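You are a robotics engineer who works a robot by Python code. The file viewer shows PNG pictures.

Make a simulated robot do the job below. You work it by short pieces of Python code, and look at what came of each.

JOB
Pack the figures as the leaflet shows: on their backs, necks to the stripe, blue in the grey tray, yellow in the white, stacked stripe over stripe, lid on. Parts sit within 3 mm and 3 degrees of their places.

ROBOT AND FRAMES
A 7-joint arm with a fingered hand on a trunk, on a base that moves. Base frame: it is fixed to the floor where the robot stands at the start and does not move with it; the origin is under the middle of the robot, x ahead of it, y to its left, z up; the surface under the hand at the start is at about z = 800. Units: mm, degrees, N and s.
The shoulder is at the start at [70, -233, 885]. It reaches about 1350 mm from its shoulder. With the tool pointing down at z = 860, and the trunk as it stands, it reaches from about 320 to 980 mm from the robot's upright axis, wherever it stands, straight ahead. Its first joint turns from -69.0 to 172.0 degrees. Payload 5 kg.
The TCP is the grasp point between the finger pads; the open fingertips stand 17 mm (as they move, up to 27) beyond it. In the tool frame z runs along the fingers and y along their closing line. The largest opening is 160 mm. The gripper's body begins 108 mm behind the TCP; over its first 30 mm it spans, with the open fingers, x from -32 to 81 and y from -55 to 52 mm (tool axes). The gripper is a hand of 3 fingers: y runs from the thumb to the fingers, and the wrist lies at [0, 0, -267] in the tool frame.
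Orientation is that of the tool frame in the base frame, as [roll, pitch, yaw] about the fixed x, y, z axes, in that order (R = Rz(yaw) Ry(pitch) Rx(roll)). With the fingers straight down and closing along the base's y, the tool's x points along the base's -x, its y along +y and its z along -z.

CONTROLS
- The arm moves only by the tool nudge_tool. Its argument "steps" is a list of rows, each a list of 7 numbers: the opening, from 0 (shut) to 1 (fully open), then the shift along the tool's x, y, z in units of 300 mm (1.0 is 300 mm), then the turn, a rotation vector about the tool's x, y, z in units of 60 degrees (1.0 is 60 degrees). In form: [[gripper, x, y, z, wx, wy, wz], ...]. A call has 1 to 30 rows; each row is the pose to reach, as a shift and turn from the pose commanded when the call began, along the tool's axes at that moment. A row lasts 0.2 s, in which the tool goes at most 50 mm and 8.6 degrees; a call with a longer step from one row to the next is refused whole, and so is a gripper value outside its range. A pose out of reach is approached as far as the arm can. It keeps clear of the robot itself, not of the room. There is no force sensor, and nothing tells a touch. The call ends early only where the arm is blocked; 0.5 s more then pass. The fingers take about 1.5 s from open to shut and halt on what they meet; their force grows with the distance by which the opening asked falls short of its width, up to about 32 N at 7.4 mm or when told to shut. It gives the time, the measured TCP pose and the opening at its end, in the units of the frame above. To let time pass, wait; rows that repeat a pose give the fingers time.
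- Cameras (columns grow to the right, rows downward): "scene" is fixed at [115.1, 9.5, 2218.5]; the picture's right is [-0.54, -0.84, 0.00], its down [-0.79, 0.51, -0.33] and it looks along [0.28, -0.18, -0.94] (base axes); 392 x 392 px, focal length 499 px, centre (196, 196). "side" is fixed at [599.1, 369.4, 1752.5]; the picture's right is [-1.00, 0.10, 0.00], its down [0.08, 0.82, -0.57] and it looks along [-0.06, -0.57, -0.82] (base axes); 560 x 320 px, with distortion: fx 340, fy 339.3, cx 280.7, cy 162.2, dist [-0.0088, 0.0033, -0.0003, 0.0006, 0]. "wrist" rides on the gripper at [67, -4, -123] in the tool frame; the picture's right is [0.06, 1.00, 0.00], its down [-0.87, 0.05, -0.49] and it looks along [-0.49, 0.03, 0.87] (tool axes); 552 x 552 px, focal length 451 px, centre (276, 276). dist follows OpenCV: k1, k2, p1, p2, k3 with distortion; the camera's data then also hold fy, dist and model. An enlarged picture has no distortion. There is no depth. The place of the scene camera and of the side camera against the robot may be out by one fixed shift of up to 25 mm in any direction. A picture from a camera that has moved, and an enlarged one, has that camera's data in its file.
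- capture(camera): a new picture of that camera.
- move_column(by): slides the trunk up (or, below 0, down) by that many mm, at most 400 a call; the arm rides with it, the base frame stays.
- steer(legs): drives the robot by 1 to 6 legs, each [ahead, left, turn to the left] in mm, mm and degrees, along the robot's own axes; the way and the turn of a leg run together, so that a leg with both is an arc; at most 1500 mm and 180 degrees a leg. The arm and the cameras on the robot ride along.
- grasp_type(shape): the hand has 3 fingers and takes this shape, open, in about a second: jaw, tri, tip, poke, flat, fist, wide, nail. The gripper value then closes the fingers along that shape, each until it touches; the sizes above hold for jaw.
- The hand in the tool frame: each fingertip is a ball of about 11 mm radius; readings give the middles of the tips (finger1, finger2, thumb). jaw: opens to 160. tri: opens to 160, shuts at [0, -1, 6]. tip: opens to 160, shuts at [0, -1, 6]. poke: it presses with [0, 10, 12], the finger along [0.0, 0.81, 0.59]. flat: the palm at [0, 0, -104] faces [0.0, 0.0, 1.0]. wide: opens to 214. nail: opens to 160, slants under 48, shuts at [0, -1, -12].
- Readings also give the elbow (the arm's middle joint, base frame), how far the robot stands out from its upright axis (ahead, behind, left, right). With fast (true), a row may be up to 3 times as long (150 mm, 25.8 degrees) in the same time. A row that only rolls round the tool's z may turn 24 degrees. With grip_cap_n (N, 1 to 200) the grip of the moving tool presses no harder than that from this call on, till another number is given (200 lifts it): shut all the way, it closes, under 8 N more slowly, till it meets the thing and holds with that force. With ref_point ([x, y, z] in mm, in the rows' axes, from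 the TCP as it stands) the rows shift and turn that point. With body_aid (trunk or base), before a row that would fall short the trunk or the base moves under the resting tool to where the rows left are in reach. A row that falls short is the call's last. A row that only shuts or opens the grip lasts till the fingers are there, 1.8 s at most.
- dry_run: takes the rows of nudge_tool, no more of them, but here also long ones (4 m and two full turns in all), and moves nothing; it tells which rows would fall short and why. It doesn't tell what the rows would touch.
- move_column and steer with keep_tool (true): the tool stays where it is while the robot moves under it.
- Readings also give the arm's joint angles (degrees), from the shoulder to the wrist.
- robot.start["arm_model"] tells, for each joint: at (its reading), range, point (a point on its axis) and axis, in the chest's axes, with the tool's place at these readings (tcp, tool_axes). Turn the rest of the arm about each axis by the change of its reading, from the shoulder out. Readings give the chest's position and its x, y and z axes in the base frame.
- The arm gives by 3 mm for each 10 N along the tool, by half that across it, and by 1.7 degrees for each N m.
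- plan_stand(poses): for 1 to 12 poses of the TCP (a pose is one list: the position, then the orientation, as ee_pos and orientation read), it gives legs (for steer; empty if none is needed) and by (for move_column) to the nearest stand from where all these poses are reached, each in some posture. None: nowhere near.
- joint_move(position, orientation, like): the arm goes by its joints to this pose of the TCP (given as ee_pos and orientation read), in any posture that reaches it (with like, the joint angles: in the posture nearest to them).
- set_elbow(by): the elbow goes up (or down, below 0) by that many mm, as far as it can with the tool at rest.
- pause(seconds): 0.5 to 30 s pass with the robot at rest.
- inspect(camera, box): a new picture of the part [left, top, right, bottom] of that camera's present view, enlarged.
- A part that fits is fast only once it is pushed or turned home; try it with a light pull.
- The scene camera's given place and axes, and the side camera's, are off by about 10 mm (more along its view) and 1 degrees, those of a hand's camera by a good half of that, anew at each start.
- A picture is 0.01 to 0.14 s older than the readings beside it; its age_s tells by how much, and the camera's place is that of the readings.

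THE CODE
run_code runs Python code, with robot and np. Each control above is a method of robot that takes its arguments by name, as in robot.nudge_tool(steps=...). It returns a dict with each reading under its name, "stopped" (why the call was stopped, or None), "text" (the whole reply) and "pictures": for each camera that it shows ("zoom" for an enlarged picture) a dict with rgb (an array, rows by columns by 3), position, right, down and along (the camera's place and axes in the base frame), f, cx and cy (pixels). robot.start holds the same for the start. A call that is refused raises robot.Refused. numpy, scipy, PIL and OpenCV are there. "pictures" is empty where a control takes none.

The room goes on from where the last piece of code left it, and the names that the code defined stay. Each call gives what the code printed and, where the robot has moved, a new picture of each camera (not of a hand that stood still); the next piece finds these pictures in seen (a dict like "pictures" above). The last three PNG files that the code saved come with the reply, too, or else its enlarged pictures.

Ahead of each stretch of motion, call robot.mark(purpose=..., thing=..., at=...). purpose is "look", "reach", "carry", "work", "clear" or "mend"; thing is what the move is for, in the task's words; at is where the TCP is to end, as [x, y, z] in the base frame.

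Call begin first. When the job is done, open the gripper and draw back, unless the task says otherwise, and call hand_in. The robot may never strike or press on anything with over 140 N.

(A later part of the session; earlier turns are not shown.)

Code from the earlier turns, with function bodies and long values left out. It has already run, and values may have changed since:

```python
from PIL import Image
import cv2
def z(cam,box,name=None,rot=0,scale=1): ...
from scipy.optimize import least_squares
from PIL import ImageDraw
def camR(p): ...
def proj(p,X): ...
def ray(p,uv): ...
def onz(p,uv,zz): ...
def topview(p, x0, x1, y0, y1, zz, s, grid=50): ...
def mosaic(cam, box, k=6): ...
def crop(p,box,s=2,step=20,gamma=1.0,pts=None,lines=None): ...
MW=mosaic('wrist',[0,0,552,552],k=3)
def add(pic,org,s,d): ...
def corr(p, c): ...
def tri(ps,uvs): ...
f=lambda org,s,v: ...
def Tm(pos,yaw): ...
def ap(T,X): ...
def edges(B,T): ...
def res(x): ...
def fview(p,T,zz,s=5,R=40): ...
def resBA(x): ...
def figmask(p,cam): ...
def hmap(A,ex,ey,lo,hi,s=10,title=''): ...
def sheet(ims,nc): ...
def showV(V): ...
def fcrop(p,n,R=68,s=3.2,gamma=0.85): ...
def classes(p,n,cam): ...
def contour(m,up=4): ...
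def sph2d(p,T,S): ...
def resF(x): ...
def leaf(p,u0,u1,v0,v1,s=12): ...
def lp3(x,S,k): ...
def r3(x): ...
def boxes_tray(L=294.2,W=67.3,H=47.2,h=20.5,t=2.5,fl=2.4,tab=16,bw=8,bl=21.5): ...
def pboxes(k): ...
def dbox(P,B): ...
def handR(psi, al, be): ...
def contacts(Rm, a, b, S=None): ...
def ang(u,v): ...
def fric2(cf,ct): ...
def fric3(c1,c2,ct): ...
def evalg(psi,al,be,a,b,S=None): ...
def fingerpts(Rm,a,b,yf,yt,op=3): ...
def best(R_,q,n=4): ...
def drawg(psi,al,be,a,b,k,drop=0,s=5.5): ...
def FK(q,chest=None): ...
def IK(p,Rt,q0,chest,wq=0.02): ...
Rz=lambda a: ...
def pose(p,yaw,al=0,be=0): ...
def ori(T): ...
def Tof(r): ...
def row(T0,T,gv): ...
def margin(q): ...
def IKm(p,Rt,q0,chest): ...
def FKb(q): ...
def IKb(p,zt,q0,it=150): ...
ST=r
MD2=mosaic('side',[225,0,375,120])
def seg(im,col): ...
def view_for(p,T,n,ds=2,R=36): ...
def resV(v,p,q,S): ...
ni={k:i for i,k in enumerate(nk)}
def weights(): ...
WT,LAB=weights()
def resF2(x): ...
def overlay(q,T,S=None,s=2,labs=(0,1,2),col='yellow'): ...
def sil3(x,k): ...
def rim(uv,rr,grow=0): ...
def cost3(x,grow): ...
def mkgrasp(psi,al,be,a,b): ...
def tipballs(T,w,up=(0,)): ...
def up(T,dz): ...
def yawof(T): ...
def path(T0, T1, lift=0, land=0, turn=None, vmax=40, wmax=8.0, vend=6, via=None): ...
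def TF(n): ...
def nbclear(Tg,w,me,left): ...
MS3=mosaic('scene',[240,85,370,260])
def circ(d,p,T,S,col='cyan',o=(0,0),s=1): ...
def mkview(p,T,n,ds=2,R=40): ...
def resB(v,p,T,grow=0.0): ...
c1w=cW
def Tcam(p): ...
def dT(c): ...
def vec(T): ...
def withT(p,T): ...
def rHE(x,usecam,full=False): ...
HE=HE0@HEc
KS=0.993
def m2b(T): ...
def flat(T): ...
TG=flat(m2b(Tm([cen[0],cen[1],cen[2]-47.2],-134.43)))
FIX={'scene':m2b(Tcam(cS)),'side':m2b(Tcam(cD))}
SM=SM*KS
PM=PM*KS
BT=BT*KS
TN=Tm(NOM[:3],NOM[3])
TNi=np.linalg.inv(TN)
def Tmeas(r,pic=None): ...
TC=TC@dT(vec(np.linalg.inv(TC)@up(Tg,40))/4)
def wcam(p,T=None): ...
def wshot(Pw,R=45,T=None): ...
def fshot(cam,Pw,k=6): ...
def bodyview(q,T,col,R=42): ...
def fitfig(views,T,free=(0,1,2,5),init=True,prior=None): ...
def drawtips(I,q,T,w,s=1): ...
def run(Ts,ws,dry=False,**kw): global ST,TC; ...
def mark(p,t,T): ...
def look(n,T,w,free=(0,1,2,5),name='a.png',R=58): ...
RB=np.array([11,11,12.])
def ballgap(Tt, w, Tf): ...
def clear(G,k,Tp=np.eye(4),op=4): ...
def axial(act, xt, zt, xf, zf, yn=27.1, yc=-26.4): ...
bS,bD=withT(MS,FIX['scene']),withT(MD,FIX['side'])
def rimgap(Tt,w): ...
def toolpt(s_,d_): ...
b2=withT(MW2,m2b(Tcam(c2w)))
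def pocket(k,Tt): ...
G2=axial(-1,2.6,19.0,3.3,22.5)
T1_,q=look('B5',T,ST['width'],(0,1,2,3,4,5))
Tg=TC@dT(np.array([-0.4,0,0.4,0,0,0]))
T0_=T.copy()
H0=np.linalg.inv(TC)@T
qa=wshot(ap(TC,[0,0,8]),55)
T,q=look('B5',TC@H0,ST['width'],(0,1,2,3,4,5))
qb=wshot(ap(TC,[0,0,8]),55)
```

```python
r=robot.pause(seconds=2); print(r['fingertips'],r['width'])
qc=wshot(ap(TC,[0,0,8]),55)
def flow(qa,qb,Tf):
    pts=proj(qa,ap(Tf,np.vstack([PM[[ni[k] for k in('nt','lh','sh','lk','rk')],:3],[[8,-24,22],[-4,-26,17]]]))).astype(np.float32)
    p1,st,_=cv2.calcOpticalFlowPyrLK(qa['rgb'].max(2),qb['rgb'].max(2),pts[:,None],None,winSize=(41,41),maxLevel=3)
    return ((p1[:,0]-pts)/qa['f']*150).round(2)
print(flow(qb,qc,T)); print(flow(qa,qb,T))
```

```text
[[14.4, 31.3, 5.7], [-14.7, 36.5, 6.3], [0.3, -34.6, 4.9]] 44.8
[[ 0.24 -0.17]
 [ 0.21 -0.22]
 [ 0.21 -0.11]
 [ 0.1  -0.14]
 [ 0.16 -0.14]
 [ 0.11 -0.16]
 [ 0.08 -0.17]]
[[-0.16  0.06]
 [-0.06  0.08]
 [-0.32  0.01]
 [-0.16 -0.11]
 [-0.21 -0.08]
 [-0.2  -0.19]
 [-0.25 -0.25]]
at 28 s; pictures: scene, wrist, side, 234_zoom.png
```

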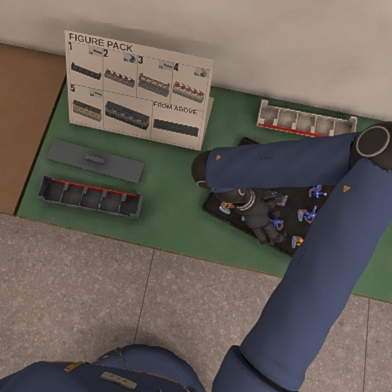

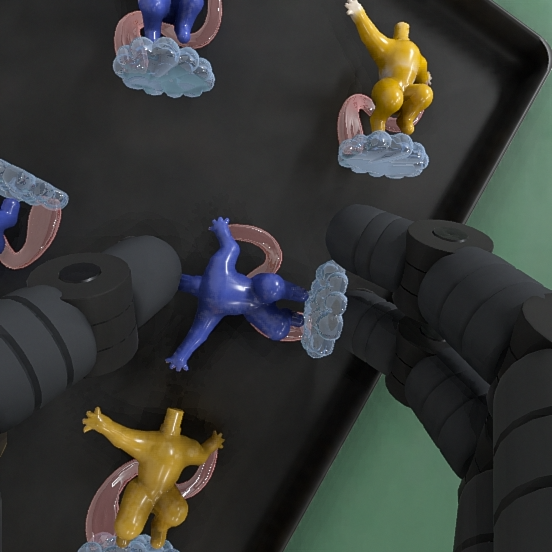

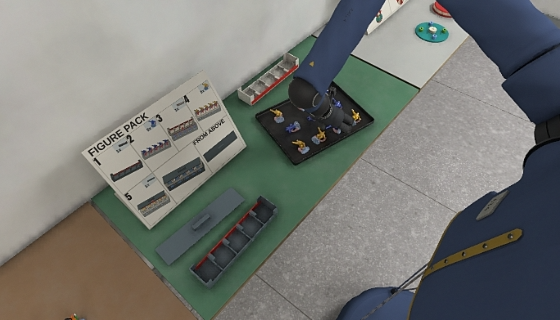

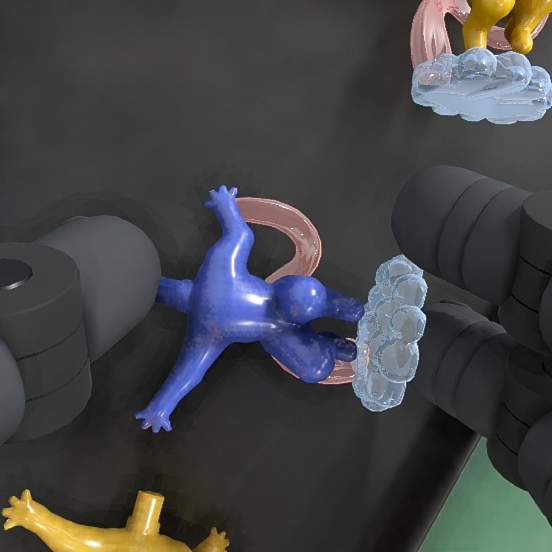

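```python
DIM=dict(L=294.2*KS,W=67.3*KS,H=47.2*KS,h=20.4,t=2.5,tab=15.9,bw=8.0,bl=21.3,hd=19.8,hb=20.2,td=2.5)
def tray_edges(D):
    L,W,H,h,t,tab,bw,bl,hd,hb,td=[D[k] for k in DIM]; E=[]; a=L/2; b=W/2; c=a-t-tab
    for sy in(-1,1):
        for y in (b,b-t): E.append([(-c,sy*y,h),(c,sy*y,h)])
        E.append([(-a,sy*b,0),(a,sy*b,0)])
        for sx in(-1,1):
            E.append([(sx*a,sy*b,H),(sx*c,sy*b,H)]); E.append([(sx*(a-t),sy*(b-t),H),(sx*c,sy*(b-t),H)])
            E.append([(sx*c,sy*b,h),(sx*c,sy*b,H)]); E.append([(sx*c,sy*(b-t),h),(sx*c,sy*(b-t),H)]); E.append([(sx*a,sy*b,0),(sx*a,sy*b,H)])
    for sx in(-1,1):
        E.append([(sx*a,-b,H),(sx*a,b,H)]); E.append([(sx*(a-t),-b+t,H),(sx*(a-t),b-t,H)]); E.append([(sx*a,-b,0),(sx*a,b,0)])
    p=(L-2*t+td)/5
    for i in range(5):
        x=-a+t+i*p
        if i: E.append([(x-td,-b+t,hd),(x-td,b-t,hd)]); E.append([(x,-b+t,hd),(x,b-t-bl,hd)])
        E.append([(x+bw,b-t-bl,hb),(x+bw,b-t,hb)]); E.append([(x,b-t-bl,hb),(x+bw,b-t-bl,hb)])
    return np.array(E,float)
def samples(E,step=2.0,cnt=None):
    cnt=[max(int(np.linalg.norm(e[1]-e[0])/step),2) for e in E] if cnt is None else cnt
    idx=np.repeat(np.arange(len(E)),cnt); tt=np.concatenate([(np.arange(n)+1)/(n+1) for n in cnt])
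    return idx,tt
def visible(P,cam,B,shrink=0.25):
    d=cam-P; lo,hi=B[:,0::2]+shrink,B[:,1::2]-shrink
    with np.errstate(divide='ignore',invalid='ignore'):
        t1=(lo-P[:,None])/d[:,None]; t2=(hi-P[:,None])/d[:,None]
    tn=np.minimum(t1,t2).max(-1); tf=np.maximum(t1,t2).min(-1); Ld=np.linalg.norm(d,axis=1)[:,None]
    return ~((tn<tf)&(tf*Ld>1.5)&(tn<1)).any(1)
def match(p,T,E,B,rng,idx,tt,thr=6,occ=None):
    P=E[idx,0]+(E[idx,1]-E[idx,0])*tt[:,None]; Pw=ap(T,P); uv=proj(p,Pw); dirw=(E[idx,1]-E[idx,0]); dirw=dirw/np.linalg.norm(dirw,axis=1)[:,None]@T[:3,:3].T
    tg=proj(p,Pw+dirw)-uv; ln=np.linalg.norm(tg,axis=1); tg/=ln[:,None]; nn=tg[:,::-1]*[1,-1]; dep=(Pw-p['position'])@np.array(p['along']); pp=p['f']/dep
    H,W=p['rgb'].shape[:2]; m=rng*pp+3
    ok=visible(P,ap(np.linalg.inv(T),p['position']),B)&(dep>20)&(uv[:,0]>m)&(uv[:,1]>m)&(uv[:,0]<W-m)&(uv[:,1]<H-m)&(ln>0.25*pp)
    if occ is not None and len(occ):
        d=Pw-p['position']; Ld=np.linalg.norm(d,axis=1); d/=Ld[:,None]; c=occ[:,:3]-p['position']; al=d@c.T
        ok&=~((((c*c).sum(1)-al**2)<(occ[:,3]+1.0+rng*.7)**2)&(al<Ld[:,None]+occ[:,3])).any(1)
    i=np.where(ok)[0]
    if not len(i): return i,np.zeros((0,2)),np.zeros((0,2)),np.zeros(0)
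    if 'sm' not in p: p['sm']=cv2.GaussianBlur(np.sqrt(p['rgb'].astype(np.float32))*16,(0,0),0.8)
    s=np.linspace(-1,1,41); off=s[None,:]*(rng*pp[i])[:,None]; prof=0
    def at(o,a): 
        Q=(uv[i,None]+o[...,None]*nn[i,None]+a*tg[i,None]-0.5).astype(np.float32); return cv2.remap(p['sm'],Q[...,0],Q[...,1],cv2.INTER_LINEAR,borderMode=cv2.BORDER_REPLICATE)
    gr=np.linalg.norm(sum(at(off+1,a)-at(off-1,a) for a in(-2,0,2))/3,axis=-1)
    j=(gr*np.exp(-s**2*0.9)).argmax(1); r_=np.arange(len(i))
    for _ in range(4):
        j=np.clip(j,1,39); j=j+(gr[r_,j+1]>gr[r_,j])*1-((gr[r_,j-1]>gr[r_,j])&(gr[r_,j+1]<=gr[r_,j]))*1
    good=(j>0)&(j<40); j=np.clip(j,1,39); good&=gr[r_,j]>thr
    den=gr[r_,j-1]-2*gr[r_,j]+gr[r_,j+1]; o=(s[j]+np.clip(0.5*(gr[r_,j-1]-gr[r_,j+1])/np.minimum(den,-1e-6),-.5,.5)*0.05)*rng*pp[i]
    i=i[good]; return i,uv[i]+o[good,None]*nn[i],nn[i],pp[i]
def fitedges(views,T,E=None,B=None,free=(0,1,2,5),rngs=(3,1.5,0.8,0.8),occ=None,dims=None,prior=None):
    E0=tray_edges(DIM) if E is None else E; B=BT if B is None else B; idx,tt=samples(E0); free=list(free); nf=len(free); dims=dims or []
    def mk(x):
        c=np.zeros(6); c[free]=x[:nf]
        return T@dT(c),(tray_edges({**DIM,**{k:DIM[k]+v for k,v in zip(dims,x[nf:])}}) if dims else E0)
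    x=np.zeros(nf+len(dims))
    for rng in rngs:
        Tc,Ec=mk(x); M=[match(p,Tc,Ec,B,rng,idx,tt,occ=occ) for p in views]
        def rr(x):
            Tc,Ec=mk(x); P=ap(Tc,Ec[idx,0]+(Ec[idx,1]-Ec[idx,0])*tt[:,None])
            r=[((proj(p,P[m[0]])-m[1])*m[2]).sum(1)/m[3]*p.get('wt',1) for p,m in zip(views,M)]
            r.append(x*0.02)
            if prior is not None: r.append(np.repeat(x[:nf]/np.array(prior)*0.05,16))
            return np.concatenate(r)
        s_=least_squares(rr,x,loss='cauchy',f_scale=rng/5); x=s_.x
    return mk(x)[0],x,float(np.median(abs(s_.fun))),M
def showfit(p,T,M=None,E=None,B=None,s=1,gamma=0.7):
    E=tray_edges(DIM) if E is None else E; B=BT if B is None else B; idx,tt=samples(E,1.0); P=E[idx,0]+(E[idx,1]-E[idx,0])*tt[:,None]
    uv=proj(p,ap(T,P[visible(P,ap(np.linalg.inv(T),p['position']),B)])); H,W=p['rgb'].shape[:2]
    I=crop(p,[0,0,W,H],s=s,step=0,gamma=gamma); d=ImageDraw.Draw(I)
    for u,v in uv*s: d.rectangle([u-1,v-1,u,v],fill='cyan')
    if M is not None:
        for u,v in M[1]*s: d.rectangle([u-1,v-1,u,v],fill='magenta')
    return I
bS3=withT(MS3,FIX['scene']); bD2=withT(MD2,FIX['side'])
cs_=[tri([bS3,bD2],[np.array(a)/1.4,np.array(b)/1.5]) for a,b in (((187,124),(112,801)),((984,275),(551,466)),((965,436),(663,526)))]; print(cs_)
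ex_=(cs_[0]-cs_[1]); TW=Tm([*((cs_[0]+cs_[2])/2)[:2],806.9],np.degrees(np.arctan2(ex_[1],ex_[0])))
TW,x,e,M=fitedges([bS3,bD2,b2],TW); print(TW[:3,3],x,e,[len(m[0]) for m in M])
dn=['W','H','h','t','tab','bw','bl','hd','hb','td','L']
TW,x,e,M=fitedges([bS3,bD2,b2],TW,rngs=(1,0.8,0.8),dims=dn); print(TW[:3,3],e,{k:round(DIM[k]+v,2) for k,v in zip(dn,x[4:])})
b1=withT(MW,m2b(Tcam(c1w)))
TG2,x2,e,M2=fitedges([bS,bD,b1],TG,rngs=(1.5,0.8,0.8),dims=dn); print(TG2[:3,3],x2[:4],e,{k:round(DIM[k]+v,2) for k,v in zip(dn,x2[4:])})
showfit(b2,TW,M[2]).crop((0,1750,1300,2400)).save('a.png')
```

```text
[array([ 676.47, -598.2 ,  853.15]), array([ 466.47, -802.52,  851.19]), array([ 420.15, -755.28,  850.21])]
[ 550.14 -678.14  804.65] [ 0.33 -2.28 -2.25 -0.19] 0.34513292099112824 [1206, 1173, 772]
[ 549.23 -677.44  804.6 ] 0.12445831075982121 {'W': np.float64(65.28), 'H': np.float64(47.06), 'h': np.float64(21.28), 't': np.float64(0.29), 'tab': np.float64(16.05), 'bw': np.float64(9.36), 'bl': np.float64(21.5), 'hd': np.float64(19.05), 'hb': np.float64(22.22), 'td': np.float64(2.94), 'L': np.float64(288.21)}
[698.87  -0.95 808.32] [-0.29  0.1   1.42 -0.08] 0.07193237515928258 {'W': np.float64(68.17), 'H': np.float64(45.16), 'h': np.float64(18.67), 't': np.float64(3.02), 'tab': np.float64(15.88), 'bw': np.float64(9.44), 'bl': np.float64(22.09), 'hd': np.float64(17.26), 'hb': np.float64(19.88), 'td': np.float64(3.0), 'L': np.float64(293.27)}
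at 28 s; pictures: a.png
```

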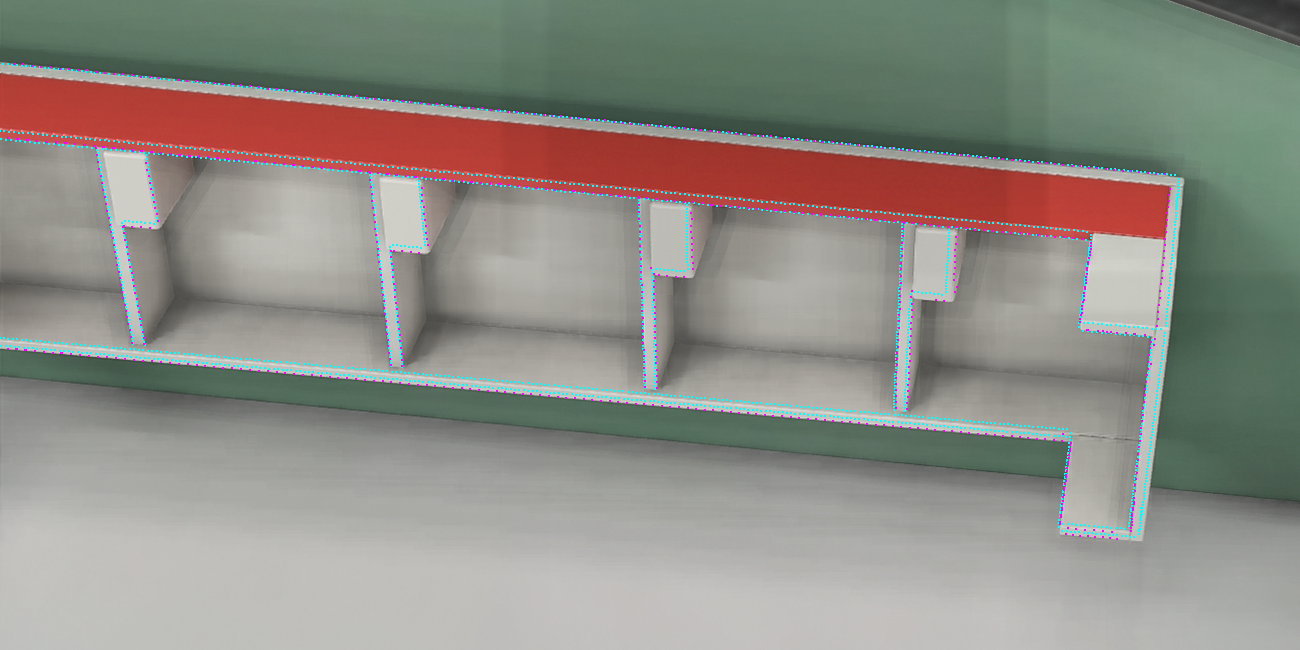

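```python
DIM.update(L=293.3,W=68.1,H=46.6,h=20.1,t=3.0,tab=15.9,bw=9.4,bl=22.0,hd=18.8,hb=21.2,td=3.0)
def boxesD(D):
    L,W,H,h,t,tab,bw,bl,hd,hb,td=[D[k] for k in DIM]
    B=[[-L/2,L/2,-W/2,W/2,0,3],[-L/2,-L/2+t,-W/2,W/2,0,H],[L/2-t,L/2,-W/2,W/2,0,H],[-L/2,L/2,-W/2,-W/2+t,0,h],[-L/2,L/2,W/2-t,W/2,0,h]]
    for sx in(-1,1):
        for sy in(-1,1): B.append(sorted([sx*(L/2-t),sx*(L/2-t-tab)])+sorted([sy*W/2,sy*(W/2-t)])+[h,H])
    p=(L-2*t+td)/5
    for i in range(5):
        x=-L/2+t+i*p
        if i: B.append([x-td,x,-W/2+t,W/2-t,0,hd])
        B.append([x,x+bw,W/2-t-bl,W/2-t,0,hb])
    return np.array(B),p
BT,pitch=boxesD(DIM)
TG=TG2@Tm([0,0,-1.4],0)
def shots(P=None):
    return
H=np.linalg.inv(TC)@T
def place(k,Tt,H,dz,dx=0,dy=0,roll=0,pitch_=0):
    C=Tm([3,-8,17.5],0)
    return pocket(k,Tt)@Tm([dx,dy,dz],0)@C@dT(np.array([0,0,0,pitch_,roll,0]))@np.linalg.inv(C)@TN@np.linalg.inv(H)
Th=place(2,TG,H,34); print(Th[:3,3],ori(Th))
Ts=path(TC,Th,lift=70,land=40,vmax=40); print(np.array([t[:3,3] for t in Ts]).round(0))
if run(Ts,45,dry=True).startswith('every'):
    mark('carry','blue figure',place(2,TG,H,12)); run(Ts,45)
    T,q=look('B5',TC@H,ST['width'],(0,1,2,3,4,5)); print('moved in hand',vec(np.linalg.inv(TC@H)@T))
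```

```text
[694.1  -11.75 868.33] [ 173.88    0.55 -121.1 ]
[[ 336. -400.  849.]
 [ 336. -400.  873.]
 [ 343. -393.  905.]
 [ 369. -364.  907.]
 [ 396. -335.  908.]
 [ 423. -305.  908.]
 [ 450. -276.  908.]
 [ 477. -247.  908.]
 [ 504. -218.  908.]
 [ 531. -189.  908.]
 [ 558. -160.  908.]
 [ 584. -131.  908.]
 [ 611. -101.  908.]
 [ 638.  -72.  908.]
 [ 664.  -44.  908.]
 [ 685.  -22.  907.]
 [ 694.  -12.  890.]
 [ 694.  -12.  875.]
 [ 694.  -12.  868.]]
19 rows: every row is in reach
t 33.0 pos [692.6, -8.3, 866.5] err [-1.5  3.4 -1.8] [ 0.11  0.26 -0.07] w 45.5 tips [[15.2, 32.0, 6.3], [-14.9, 35.0, 6.0], [0.3, -34.6, 4.9]] q [104, 2, -115, 101, -64, 15, -3] stop None
fit (0, 1, 2, 3, 4, 5) [-1.29 -0.28 -2.4  -1.96 -1.35  0.77] res 0.18 cam-vs-cmd [ 2.2  2.1  2.7  0.3 -0.  -0.1]
moved in hand [-0.98 -0.75 -2.44 -1.96 -1.35  0.77]
at 33 s; pictures: scene, wrist, side, a.png
```

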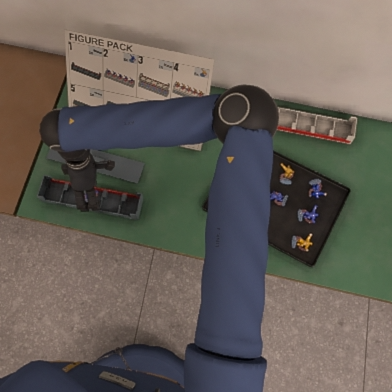

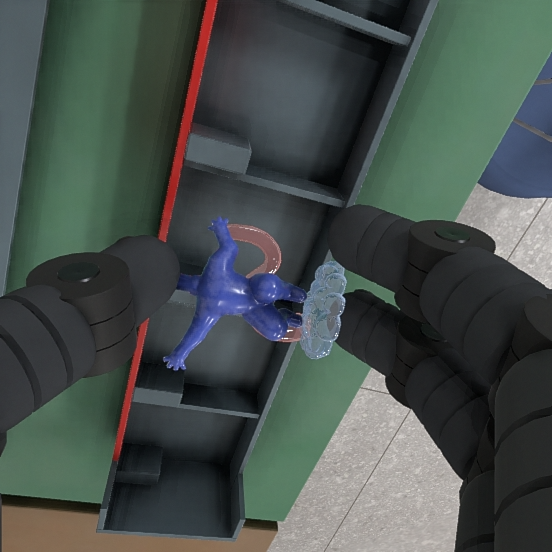

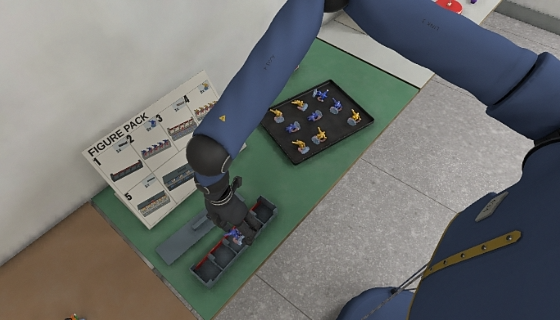

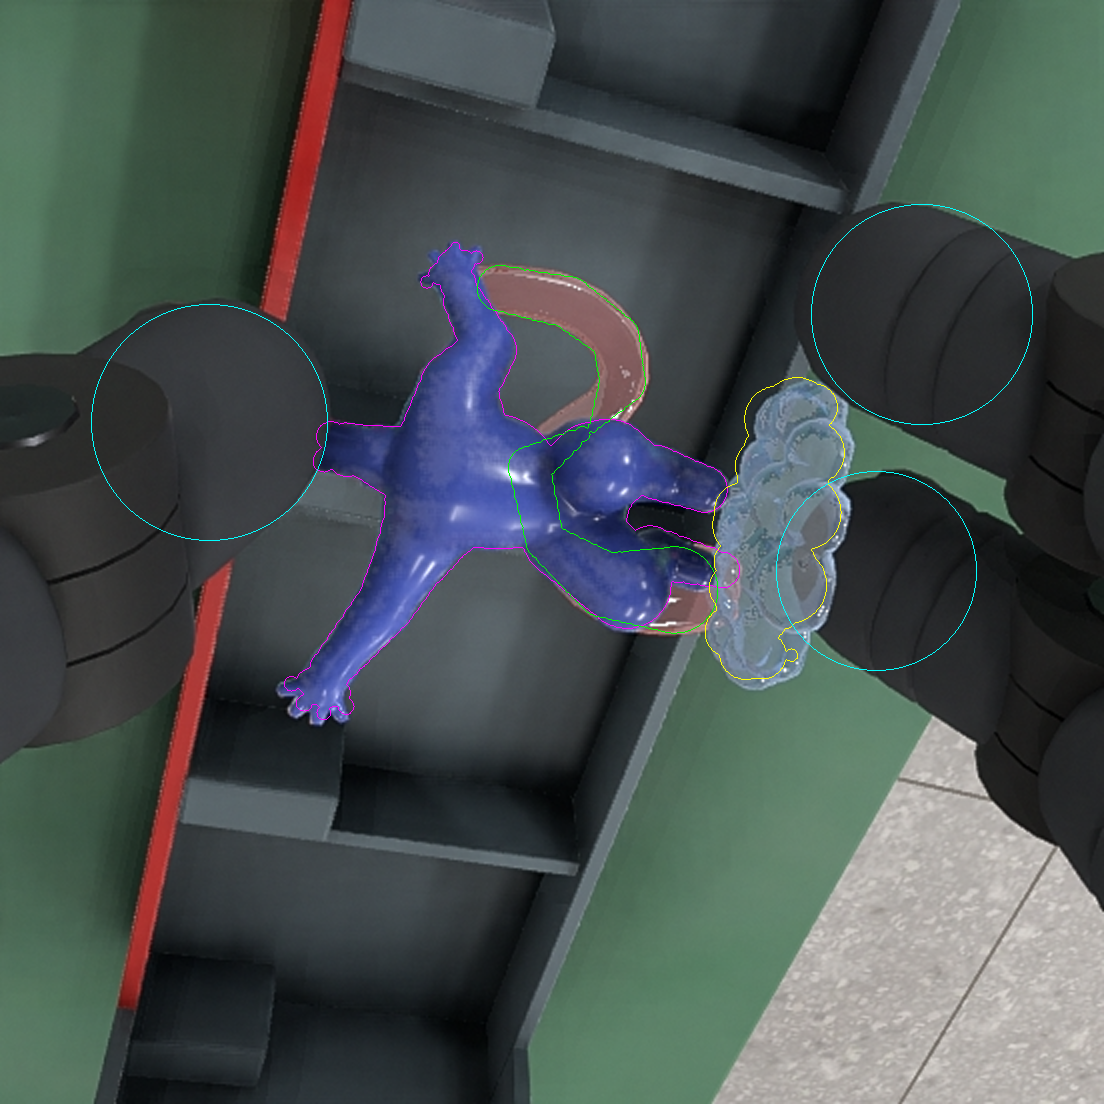

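```python
qd=wshot(ap(TC,[0,0,8]),55); qf=wcam(robot.capture(camera='wrist')['pictures']['wrist'])
qe=wshot(ap(pocket(2,TG),[10,0,20]),75)
Hc=np.linalg.inv(qc['raw'])  # unused
print(flow(withT(qc,TC@HE),qd,TC@H))
def handocc(T,w):
    S=[]
    for x,y,zz,dy,dz,r in((15,w/2+11,6,14.7,-22,11),(-15,w/2+11,6,14.7,-22,11),(0,-w/2-12,5,-6.8,-23.5,12)):
        for t in (0,.33,.66): S.append([x,y+dy*t,zz+dz*t,r])
        for t in (1,1.4,1.8,2.2,2.6): S.append([x,y+dy*min(t,1.6),zz+dz*t,r+5])
    S=np.array(S); return np.c_[ap(T,S[:,:3]),S[:,3]]
def figocc(T): return np.c_[ap(T,SM[:,:3]),SM[:,3]]
occ=np.vstack([handocc(TC,48),figocc(TC@H)])
for fr in ((0,1,2,5),(0,1,2,3,4,5)):
    T_,x,e,M=fitedges([qf,qe],TG,occ=occ,rngs=(4,2.5,1.5,0.8,0.6),free=fr); print(x,e,[len(m[0]) for m in M])
TGa=T_
T_,x,e,M=fitedges([qf,qe],TGa,occ=occ,rngs=(0.8,0.6),dims=['W','H','h','t','bw','bl','hd','hb','td'],free=(0,1,2,3,4,5)); print(x,e)
showfit(qf,TGa,M[0],s=2).save('a.png'); showfit(qe,TGa,M[1],s=2).save('b.png')
```

```text
[[-0.71  0.93]
 [-0.75 -0.23]
 [-0.27  0.14]
 [-0.61  0.54]
 [-0.7   0.22]
 [-0.64  0.25]
 [-0.57  0.41]]
[ 1.48  1.18  0.32 -0.19] 0.12109647137065188 [651, 351]
[ 1.4   1.01  0.06 -0.45  0.09 -0.18] 0.11182772123203971 [650, 350]
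[-0.1   0.14  0.11  0.07  0.06  0.   -0.13 -0.23  0.55 -0.02  0.02 -0.07 -0.42  0.21 -0.12] 0.07402838869519746
at 33 s; pictures: a.png, b.png
```

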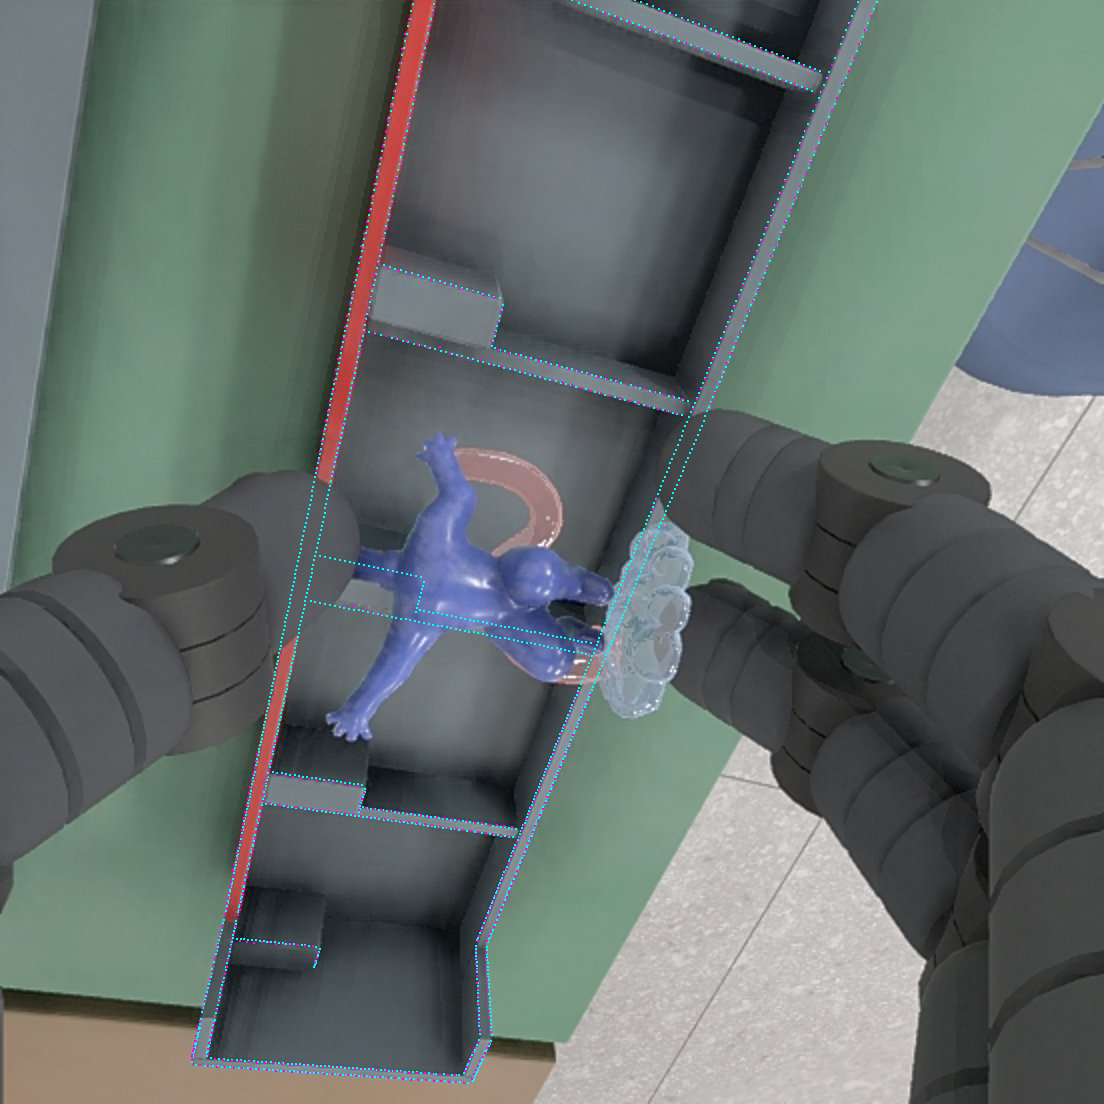

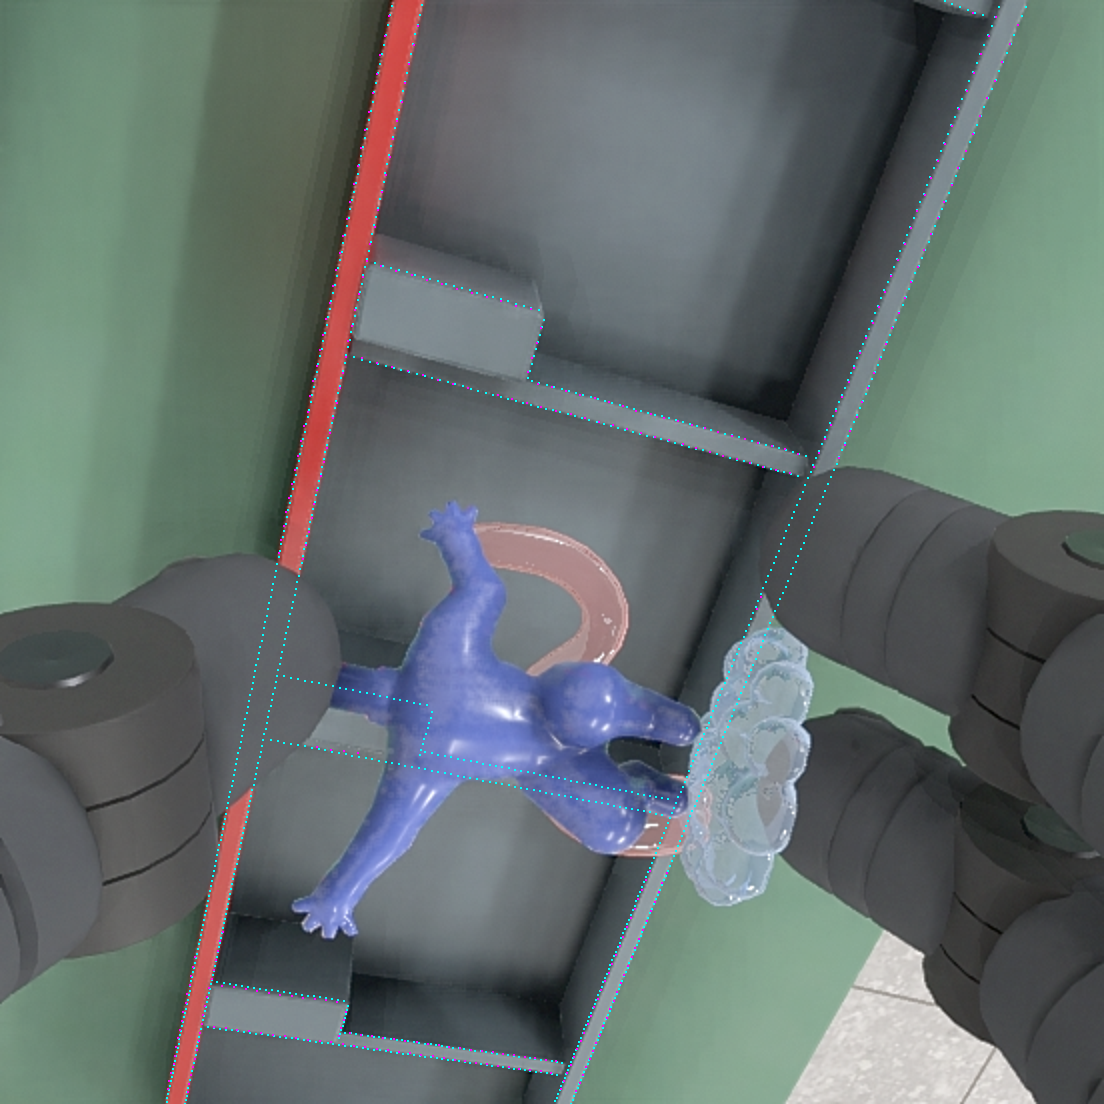

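```python
def rimpts(p,T,S,occ=None,B=None,TB=None,parts=(0,1,2),step=0.7):
    Pw=ap(T,S[:,:3]); d=Pw-p['position']; D=np.linalg.norm(d,axis=1); d/=D[:,None]
    u=np.cross(d,np.array(p['down'])); u/=np.linalg.norm(u,axis=1)[:,None]; v=np.cross(d,u)
    cnt=np.maximum((2*np.pi*S[:,3]/step).astype(int),6); idx=np.repeat(np.arange(len(S)),cnt); a=np.concatenate([(np.arange(n)+0.37*i)*2*np.pi/n for i,n in enumerate(cnt)])
    n3=np.cos(a)[:,None]*u[idx]+np.sin(a)[:,None]*v[idx]; Q=Pw[idx]+n3*S[idx,3:]
    r=Q-p['position']; L=np.linalg.norm(r,axis=1); r/=L[:,None]; c=Pw-p['position']; al=r@c.T; dist=np.sqrt(np.maximum((c*c).sum(1)-al**2,0))-S[:,3]
    same=LAB[idx][:,None]==LAB[None,:]
    bad=((dist<-0.03)&same).any(1)|((dist<0.8)&~same&((al<L[:,None]+S[:,3]+1)|(LAB[idx][:,None]!=0))).any(1)|~np.isin(LAB[idx],parts)
    if occ is not None:
        c=occ[:,:3]-p['position']; al=r@c.T; bad|=((((c*c).sum(1)-al**2)<(occ[:,3]+1.2)**2)&(al<L[:,None]+occ[:,3]*.6)).any(1)
    if B is not None:
        Ti=np.linalg.inv(TB); bad|=~visible(ap(Ti,Q),ap(Ti,p['position']),B,shrink=-0.7)
    k=np.where(~bad)[0]
    if len(k)>1:   # thin out duplicates
        uv=proj(p,Q[k])/(p['f']/D.mean())/step; _,u_=np.unique(np.c_[np.floor(uv),LAB[idx[k]]],axis=0,return_index=True); k=k[u_]
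    return idx[k],n3[k],Q[k]
def fmatch(p,T,S,rng,thr=5,**kw):
    idx,n3,Q=rimpts(p,T,S,**kw); uv=proj(p,Q); nn=proj(p,Q+n3)-uv; pp=np.linalg.norm(nn,axis=1); nn/=pp[:,None]; tg=nn[:,::-1]*[1,-1]
    H_,W=p['rgb'].shape[:2]; m=rng*pp+3; i=np.where((uv[:,0]>m)&(uv[:,1]>m)&(uv[:,0]<W-m)&(uv[:,1]<H_-m))[0]
    if 'sm' not in p: p['sm']=cv2.GaussianBlur(np.sqrt(p['rgb'].astype(np.float32))*16,(0,0),0.8)
    s=np.linspace(-1,1,41); off=s[None,:]*(rng*pp[i])[:,None]
    def at(o,a):
        Qq=(uv[i,None]+o[...,None]*nn[i,None]+a*tg[i,None]-0.5).astype(np.float32); return cv2.remap(p['sm'],Qq[...,0],Qq[...,1],cv2.INTER_LINEAR,borderMode=cv2.BORDER_REPLICATE)
    G_=sum(at(off+1,a)-at(off-1,a) for a in(-1,0,1))/3; gm=G_.mean(-1,keepdims=True)
    gr=np.sqrt(((G_-gm)**2).sum(-1)*4+3*gm[...,0]**2*np.where(LAB[idx[i]]==0,0.3,1)[:,None])
    j=(gr*np.exp(-s**2*0.7)).argmax(1); r_=np.arange(len(i))
    for _ in range(4):
        j=np.clip(j,1,39); j=j+(gr[r_,j+1]>gr[r_,j])*1-((gr[r_,j-1]>gr[r_,j])&(gr[r_,j+1]<=gr[r_,j]))*1
    good=(j>0)&(j<40); j=np.clip(j,1,39); good&=gr[r_,j]>thr; o=s[j]*rng*pp[i]; i=i[good]
    return dict(idx=idx[i],n3=n3[i],uv=uv[i]+o[good,None]*nn[i],nn=nn[i],pp=pp[i])
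def fres(p,T,S,m): return ((proj(p,ap(T,S[m['idx'],:3])+m['n3']*S[m['idx'],3:])-m['uv'])*m['nn']).sum(1)/m['pp']
def fitfig2(views,T,free=(0,1,2,3,4,5),rngs=(2,1.2,0.8,0.6),prior=None,**kw):
    free=list(free); Cc=Tm([2,-4,12],0); Ci=np.linalg.inv(Cc)
    def mk(x):
        c=np.zeros(6); c[free]=x; return T@Cc@dT(c)@Ci
    x=np.zeros(len(free))
    for rng in rngs:
        M=[fmatch(p,mk(x),SM,rng,**kw) for p in views]
        def rr(x):
            r=[fres(p,mk(x),SM,m)*p.get('wt',1) for p,m in zip(views,M)]
            if prior is not None: r.append(np.repeat(x/np.array(prior)*0.05,16))
            return np.concatenate(r)
        s_=least_squares(rr,x,loss='cauchy',f_scale=max(rng/4,0.2)); x=s_.x
    return mk(x),x,float(np.median(abs(s_.fun))),M
def ovl(q,T,M,s=2):
    I=overlay(q,T,s=s); d=ImageDraw.Draw(I)
    for u,v in M['uv']*s: d.rectangle([u-1,v-1,u,v],fill='white')
    return I
for nm,qq in (('a',qa),('b',qb),('c',qc),('d',qd)):
    qq=withT(qq,TC@HE); T_,x,e,M=fitfig2([qq],TC@H,occ=handocc(TC,48)); print(nm,x,round(e,3),len(M[0]['idx']))
ovl(qq,T_,M[0]).save('a.png'); Hd=np.linalg.inv(TC)@T_
print(ap(TN@np.linalg.inv(Hd),np.array([ST['fingertips']])[0]))
```

```text
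a [ 0.59 -0.03  1.26 -3.83  0.2   1.54] 0.151 416
b [ 0.33  0.06  0.81 -2.68  0.42  1.16] 0.163 404
c [ 0.35 -0.13  0.44 -2.36  0.13  1.06] 0.152 402
d [ 0.09  0.33  0.47 -4.41 -0.05  1.44] 0.217 412
[[ 32.78 -25.12  22.55]
 [  4.02 -34.5   22.44]
 [  3.95  36.74  21.38]]
at 33 s; pictures: a.png
```

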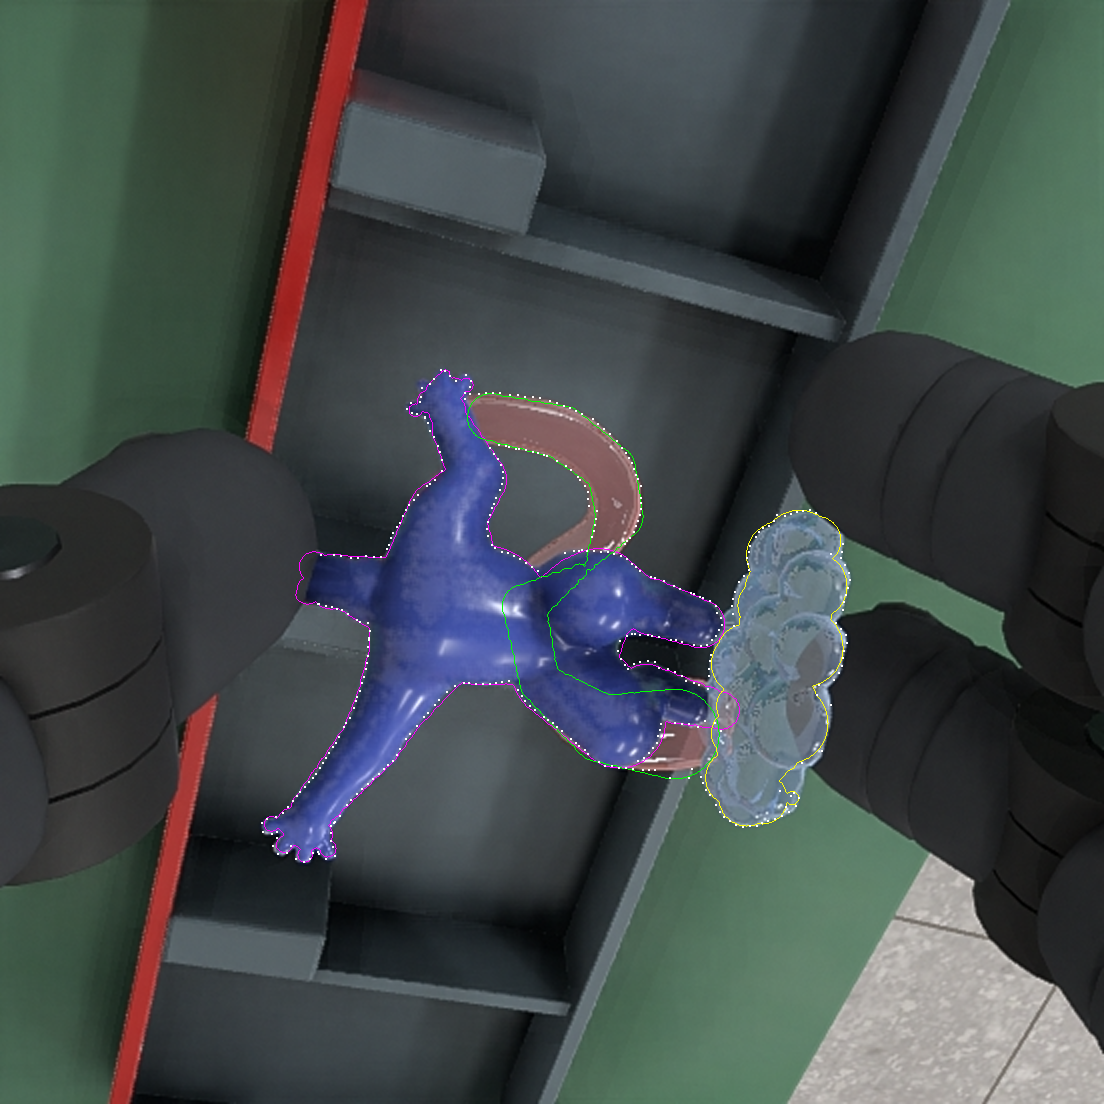

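```python
DIM.update(h=20.5,hd=18.6,hb=21.3,W=68.0,H=46.5); BT,pitch=boxesD(DIM)
TGa,x,e,M=fitedges([qf,qe],TGa,occ=occ,rngs=(0.8,0.6),free=(0,1,2,3,4,5)); print(x,e)
def tipsnow(): 
    t=np.array(ST['fingertips']); return np.array([[15,t[0,1]+1,6],[-15,t[1,1]+1,6],[0,t[2,1]-0.3,5]])
def tipclear(Tt,Tray,tips):
    o=np.array([[0,1,0],[0,1,0],[0,-1,0.]]); sl=np.array([[0,.55,-.83],[0,.55,-.83],[0,-.28,-.96]])
    return np.min([dbox(ap(np.linalg.inv(Tray)@Tt,tips+o*a+sl*b),BT)-RB for a in (0,2,4) for b in (0,8,16)],0)
def figclear(Tf,Tray): return (dbox(ap(np.linalg.inv(Tray)@Tf,SM[:,:3]),BT[1:])-SM[:,3]).min()
def relpose(k,Tray,H,tips,gap=0.7,**kw):
    for dz in np.arange(0.6,30,0.1):
        Tt=place(k,Tray,H,dz,**kw)
        if tipclear(Tt,Tray,tips).min()>gap: return Tt,dz
    print('no clearance',tipclear(place(k,Tray,H,13,**kw),Tray,tips)); return None,None
Tr,dz=relpose(2,TGa,Hd,tipsnow(),roll=-1.5); print(dz,tipclear(Tr,TGa,tipsnow()),figclear(Tr@Hd,TGa),vec(np.linalg.inv(TC)@Tr))
run(path(TC,Tr,land=10,vmax=12,vend=4),45)
def measure(k,Tray,Tf,w=48,others=(),free=(0,1,2,3,4,5),rngs=(2.5,1.5,0.8,0.6)):
    qf=wcam(robot.capture(camera='wrist')['pictures']['wrist']); q=wshot(ap(Tf,[0,-3,13]),50)
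    occ=np.vstack([handocc(TC,w),figocc(Tf)]+[figocc(t) for t in others])
    Ty,x,e,M=fitedges([qf,q],Tray,occ=occ,rngs=rngs,free=(0,1,2,3,4,5),prior=[3,3,3,.3,.3,1]); print('tray',x,round(e,2),[len(m[0]) for m in M])
    Tf2,x,e,Mf=fitfig2([q],Tf,free=free,occ=handocc(TC,w),B=BT,TB=Ty); print('fig',x,round(e,2),len(Mf[0]['idx']))
    ovl(q,Tf2,Mf[0]).save('a.png')
    C=Tm([3,-4,17.5],0); D=vec(np.linalg.inv(pocket(k,Ty)@C)@Tf2@TNi@C); print('in pocket',k,D)
    return Ty,Tf2,D
TGa,T,D=measure(2,TGa,TC@Hd); print(tipclear(TC,TGa,tipsnow()))
```

```text
[-0.08  0.08 -0.    0.03  0.04  0.  ] 0.09416228714171196
11.599999999999998 [3.95 2.68 0.73] 4.169538974469486 [ 1.29 -2.24 22.    3.39  2.66  1.82]
t 34.0 pos [690.7, -11.2, 844.4] err [-2.7  1.4 -1.8] [ 0.11  0.17 -0.4 ] w 45.5 tips [[15.2, 32.0, 6.3], [-14.9, 35.0, 6.0], [0.3, -34.6, 4.9]] q [104, 0, -116, 102, -64, 11, 1] stop None
tray [-1.37  0.43  0.57  0.28  0.01 -0.14] 0.07 [575, 273]
fig [-0.2  -0.05 -0.28  1.17 -0.73 -0.53] 0.17 396
in pocket 2 [ 1.19 -0.3  10.77  0.8  -2.39 -0.37]
[ 3.53  2.32 -0.05]
at 34 s; pictures: scene, wrist, side, a.png
```

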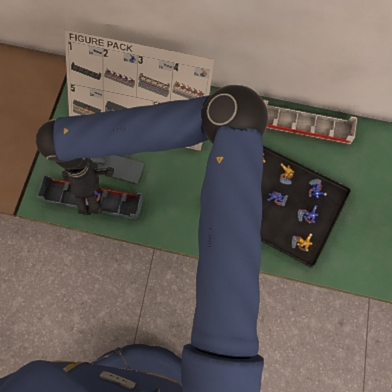

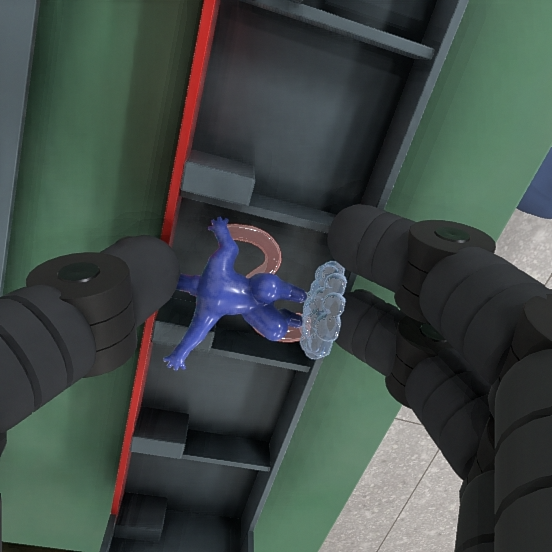

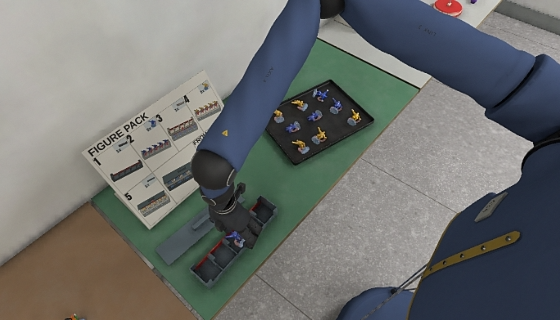

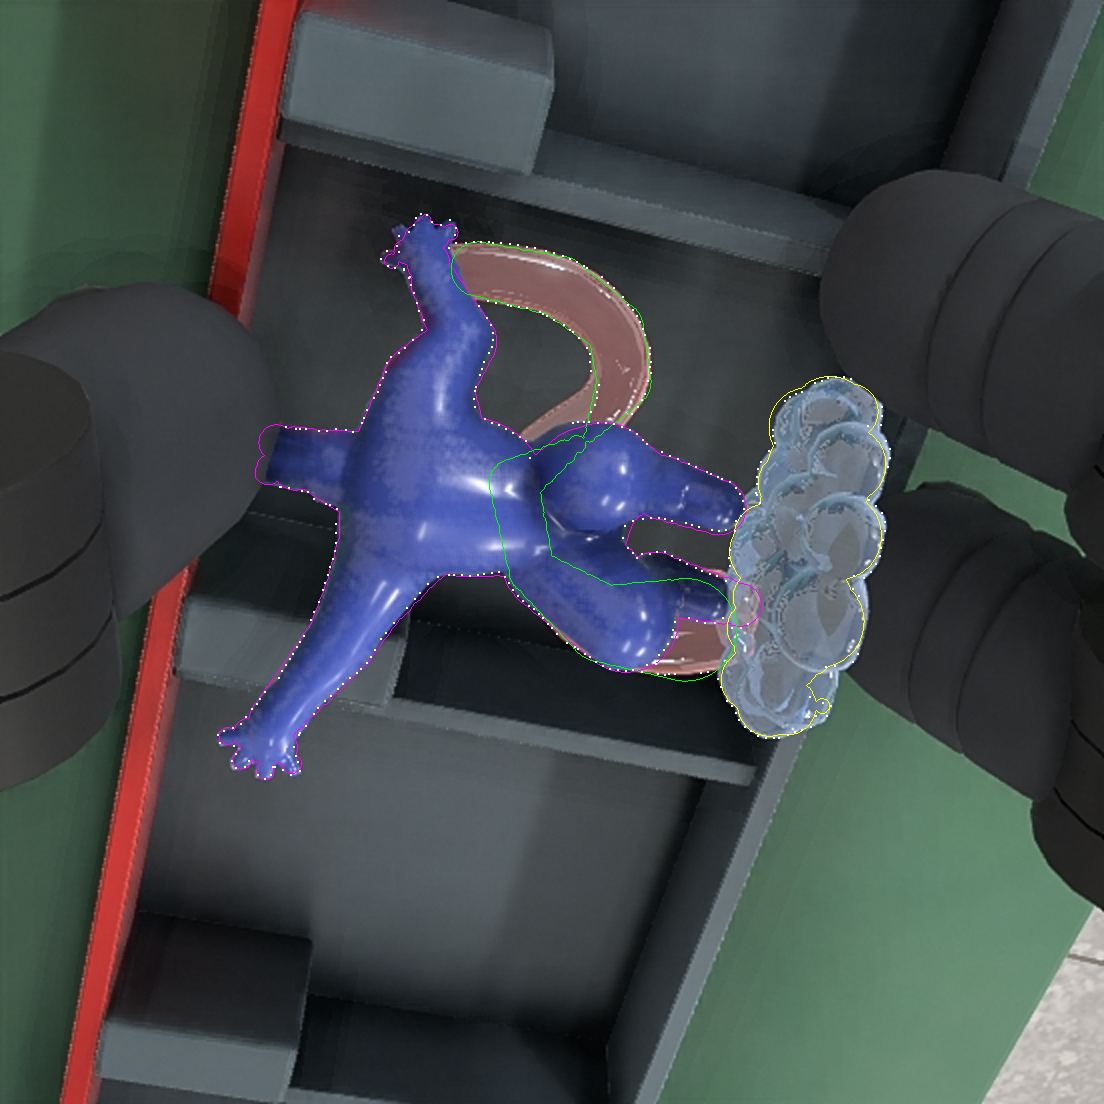

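```python
mark('clear','blue figure',TC)
run([TC,TC],[60,60])
Tn=pocket(2,TGa)@Tm([0.5,0,0.65],0)@TN
TGa,T,D=measure(2,TGa,Tn,w=60,rngs=(1.5,0.8,0.6))
```

```text
t 35.4 pos [690.9, -10.9, 844.4] err [-2.5  1.7 -1.8] [ 0.11  0.17 -0.4 ] w 59.2 tips [[15.6, 40.3, 6.5], [-14.7, 41.0, 6.4], [0.4, -42.1, 5.5]] q [104, 0, -116, 102, -64, 11, 1] stop None
tray [ 0.26  0.05 -0.22 -0.09 -0.04  0.  ] 0.07 [648, 297]
fig [ 1.44  1.7   2.3   2.38  2.13 -2.38] 0.22 280
in pocket 2 [ 1.79  1.37  3.    2.75  1.82 -2.38]
at 35 s; pictures: scene, wrist, side, a.png
```

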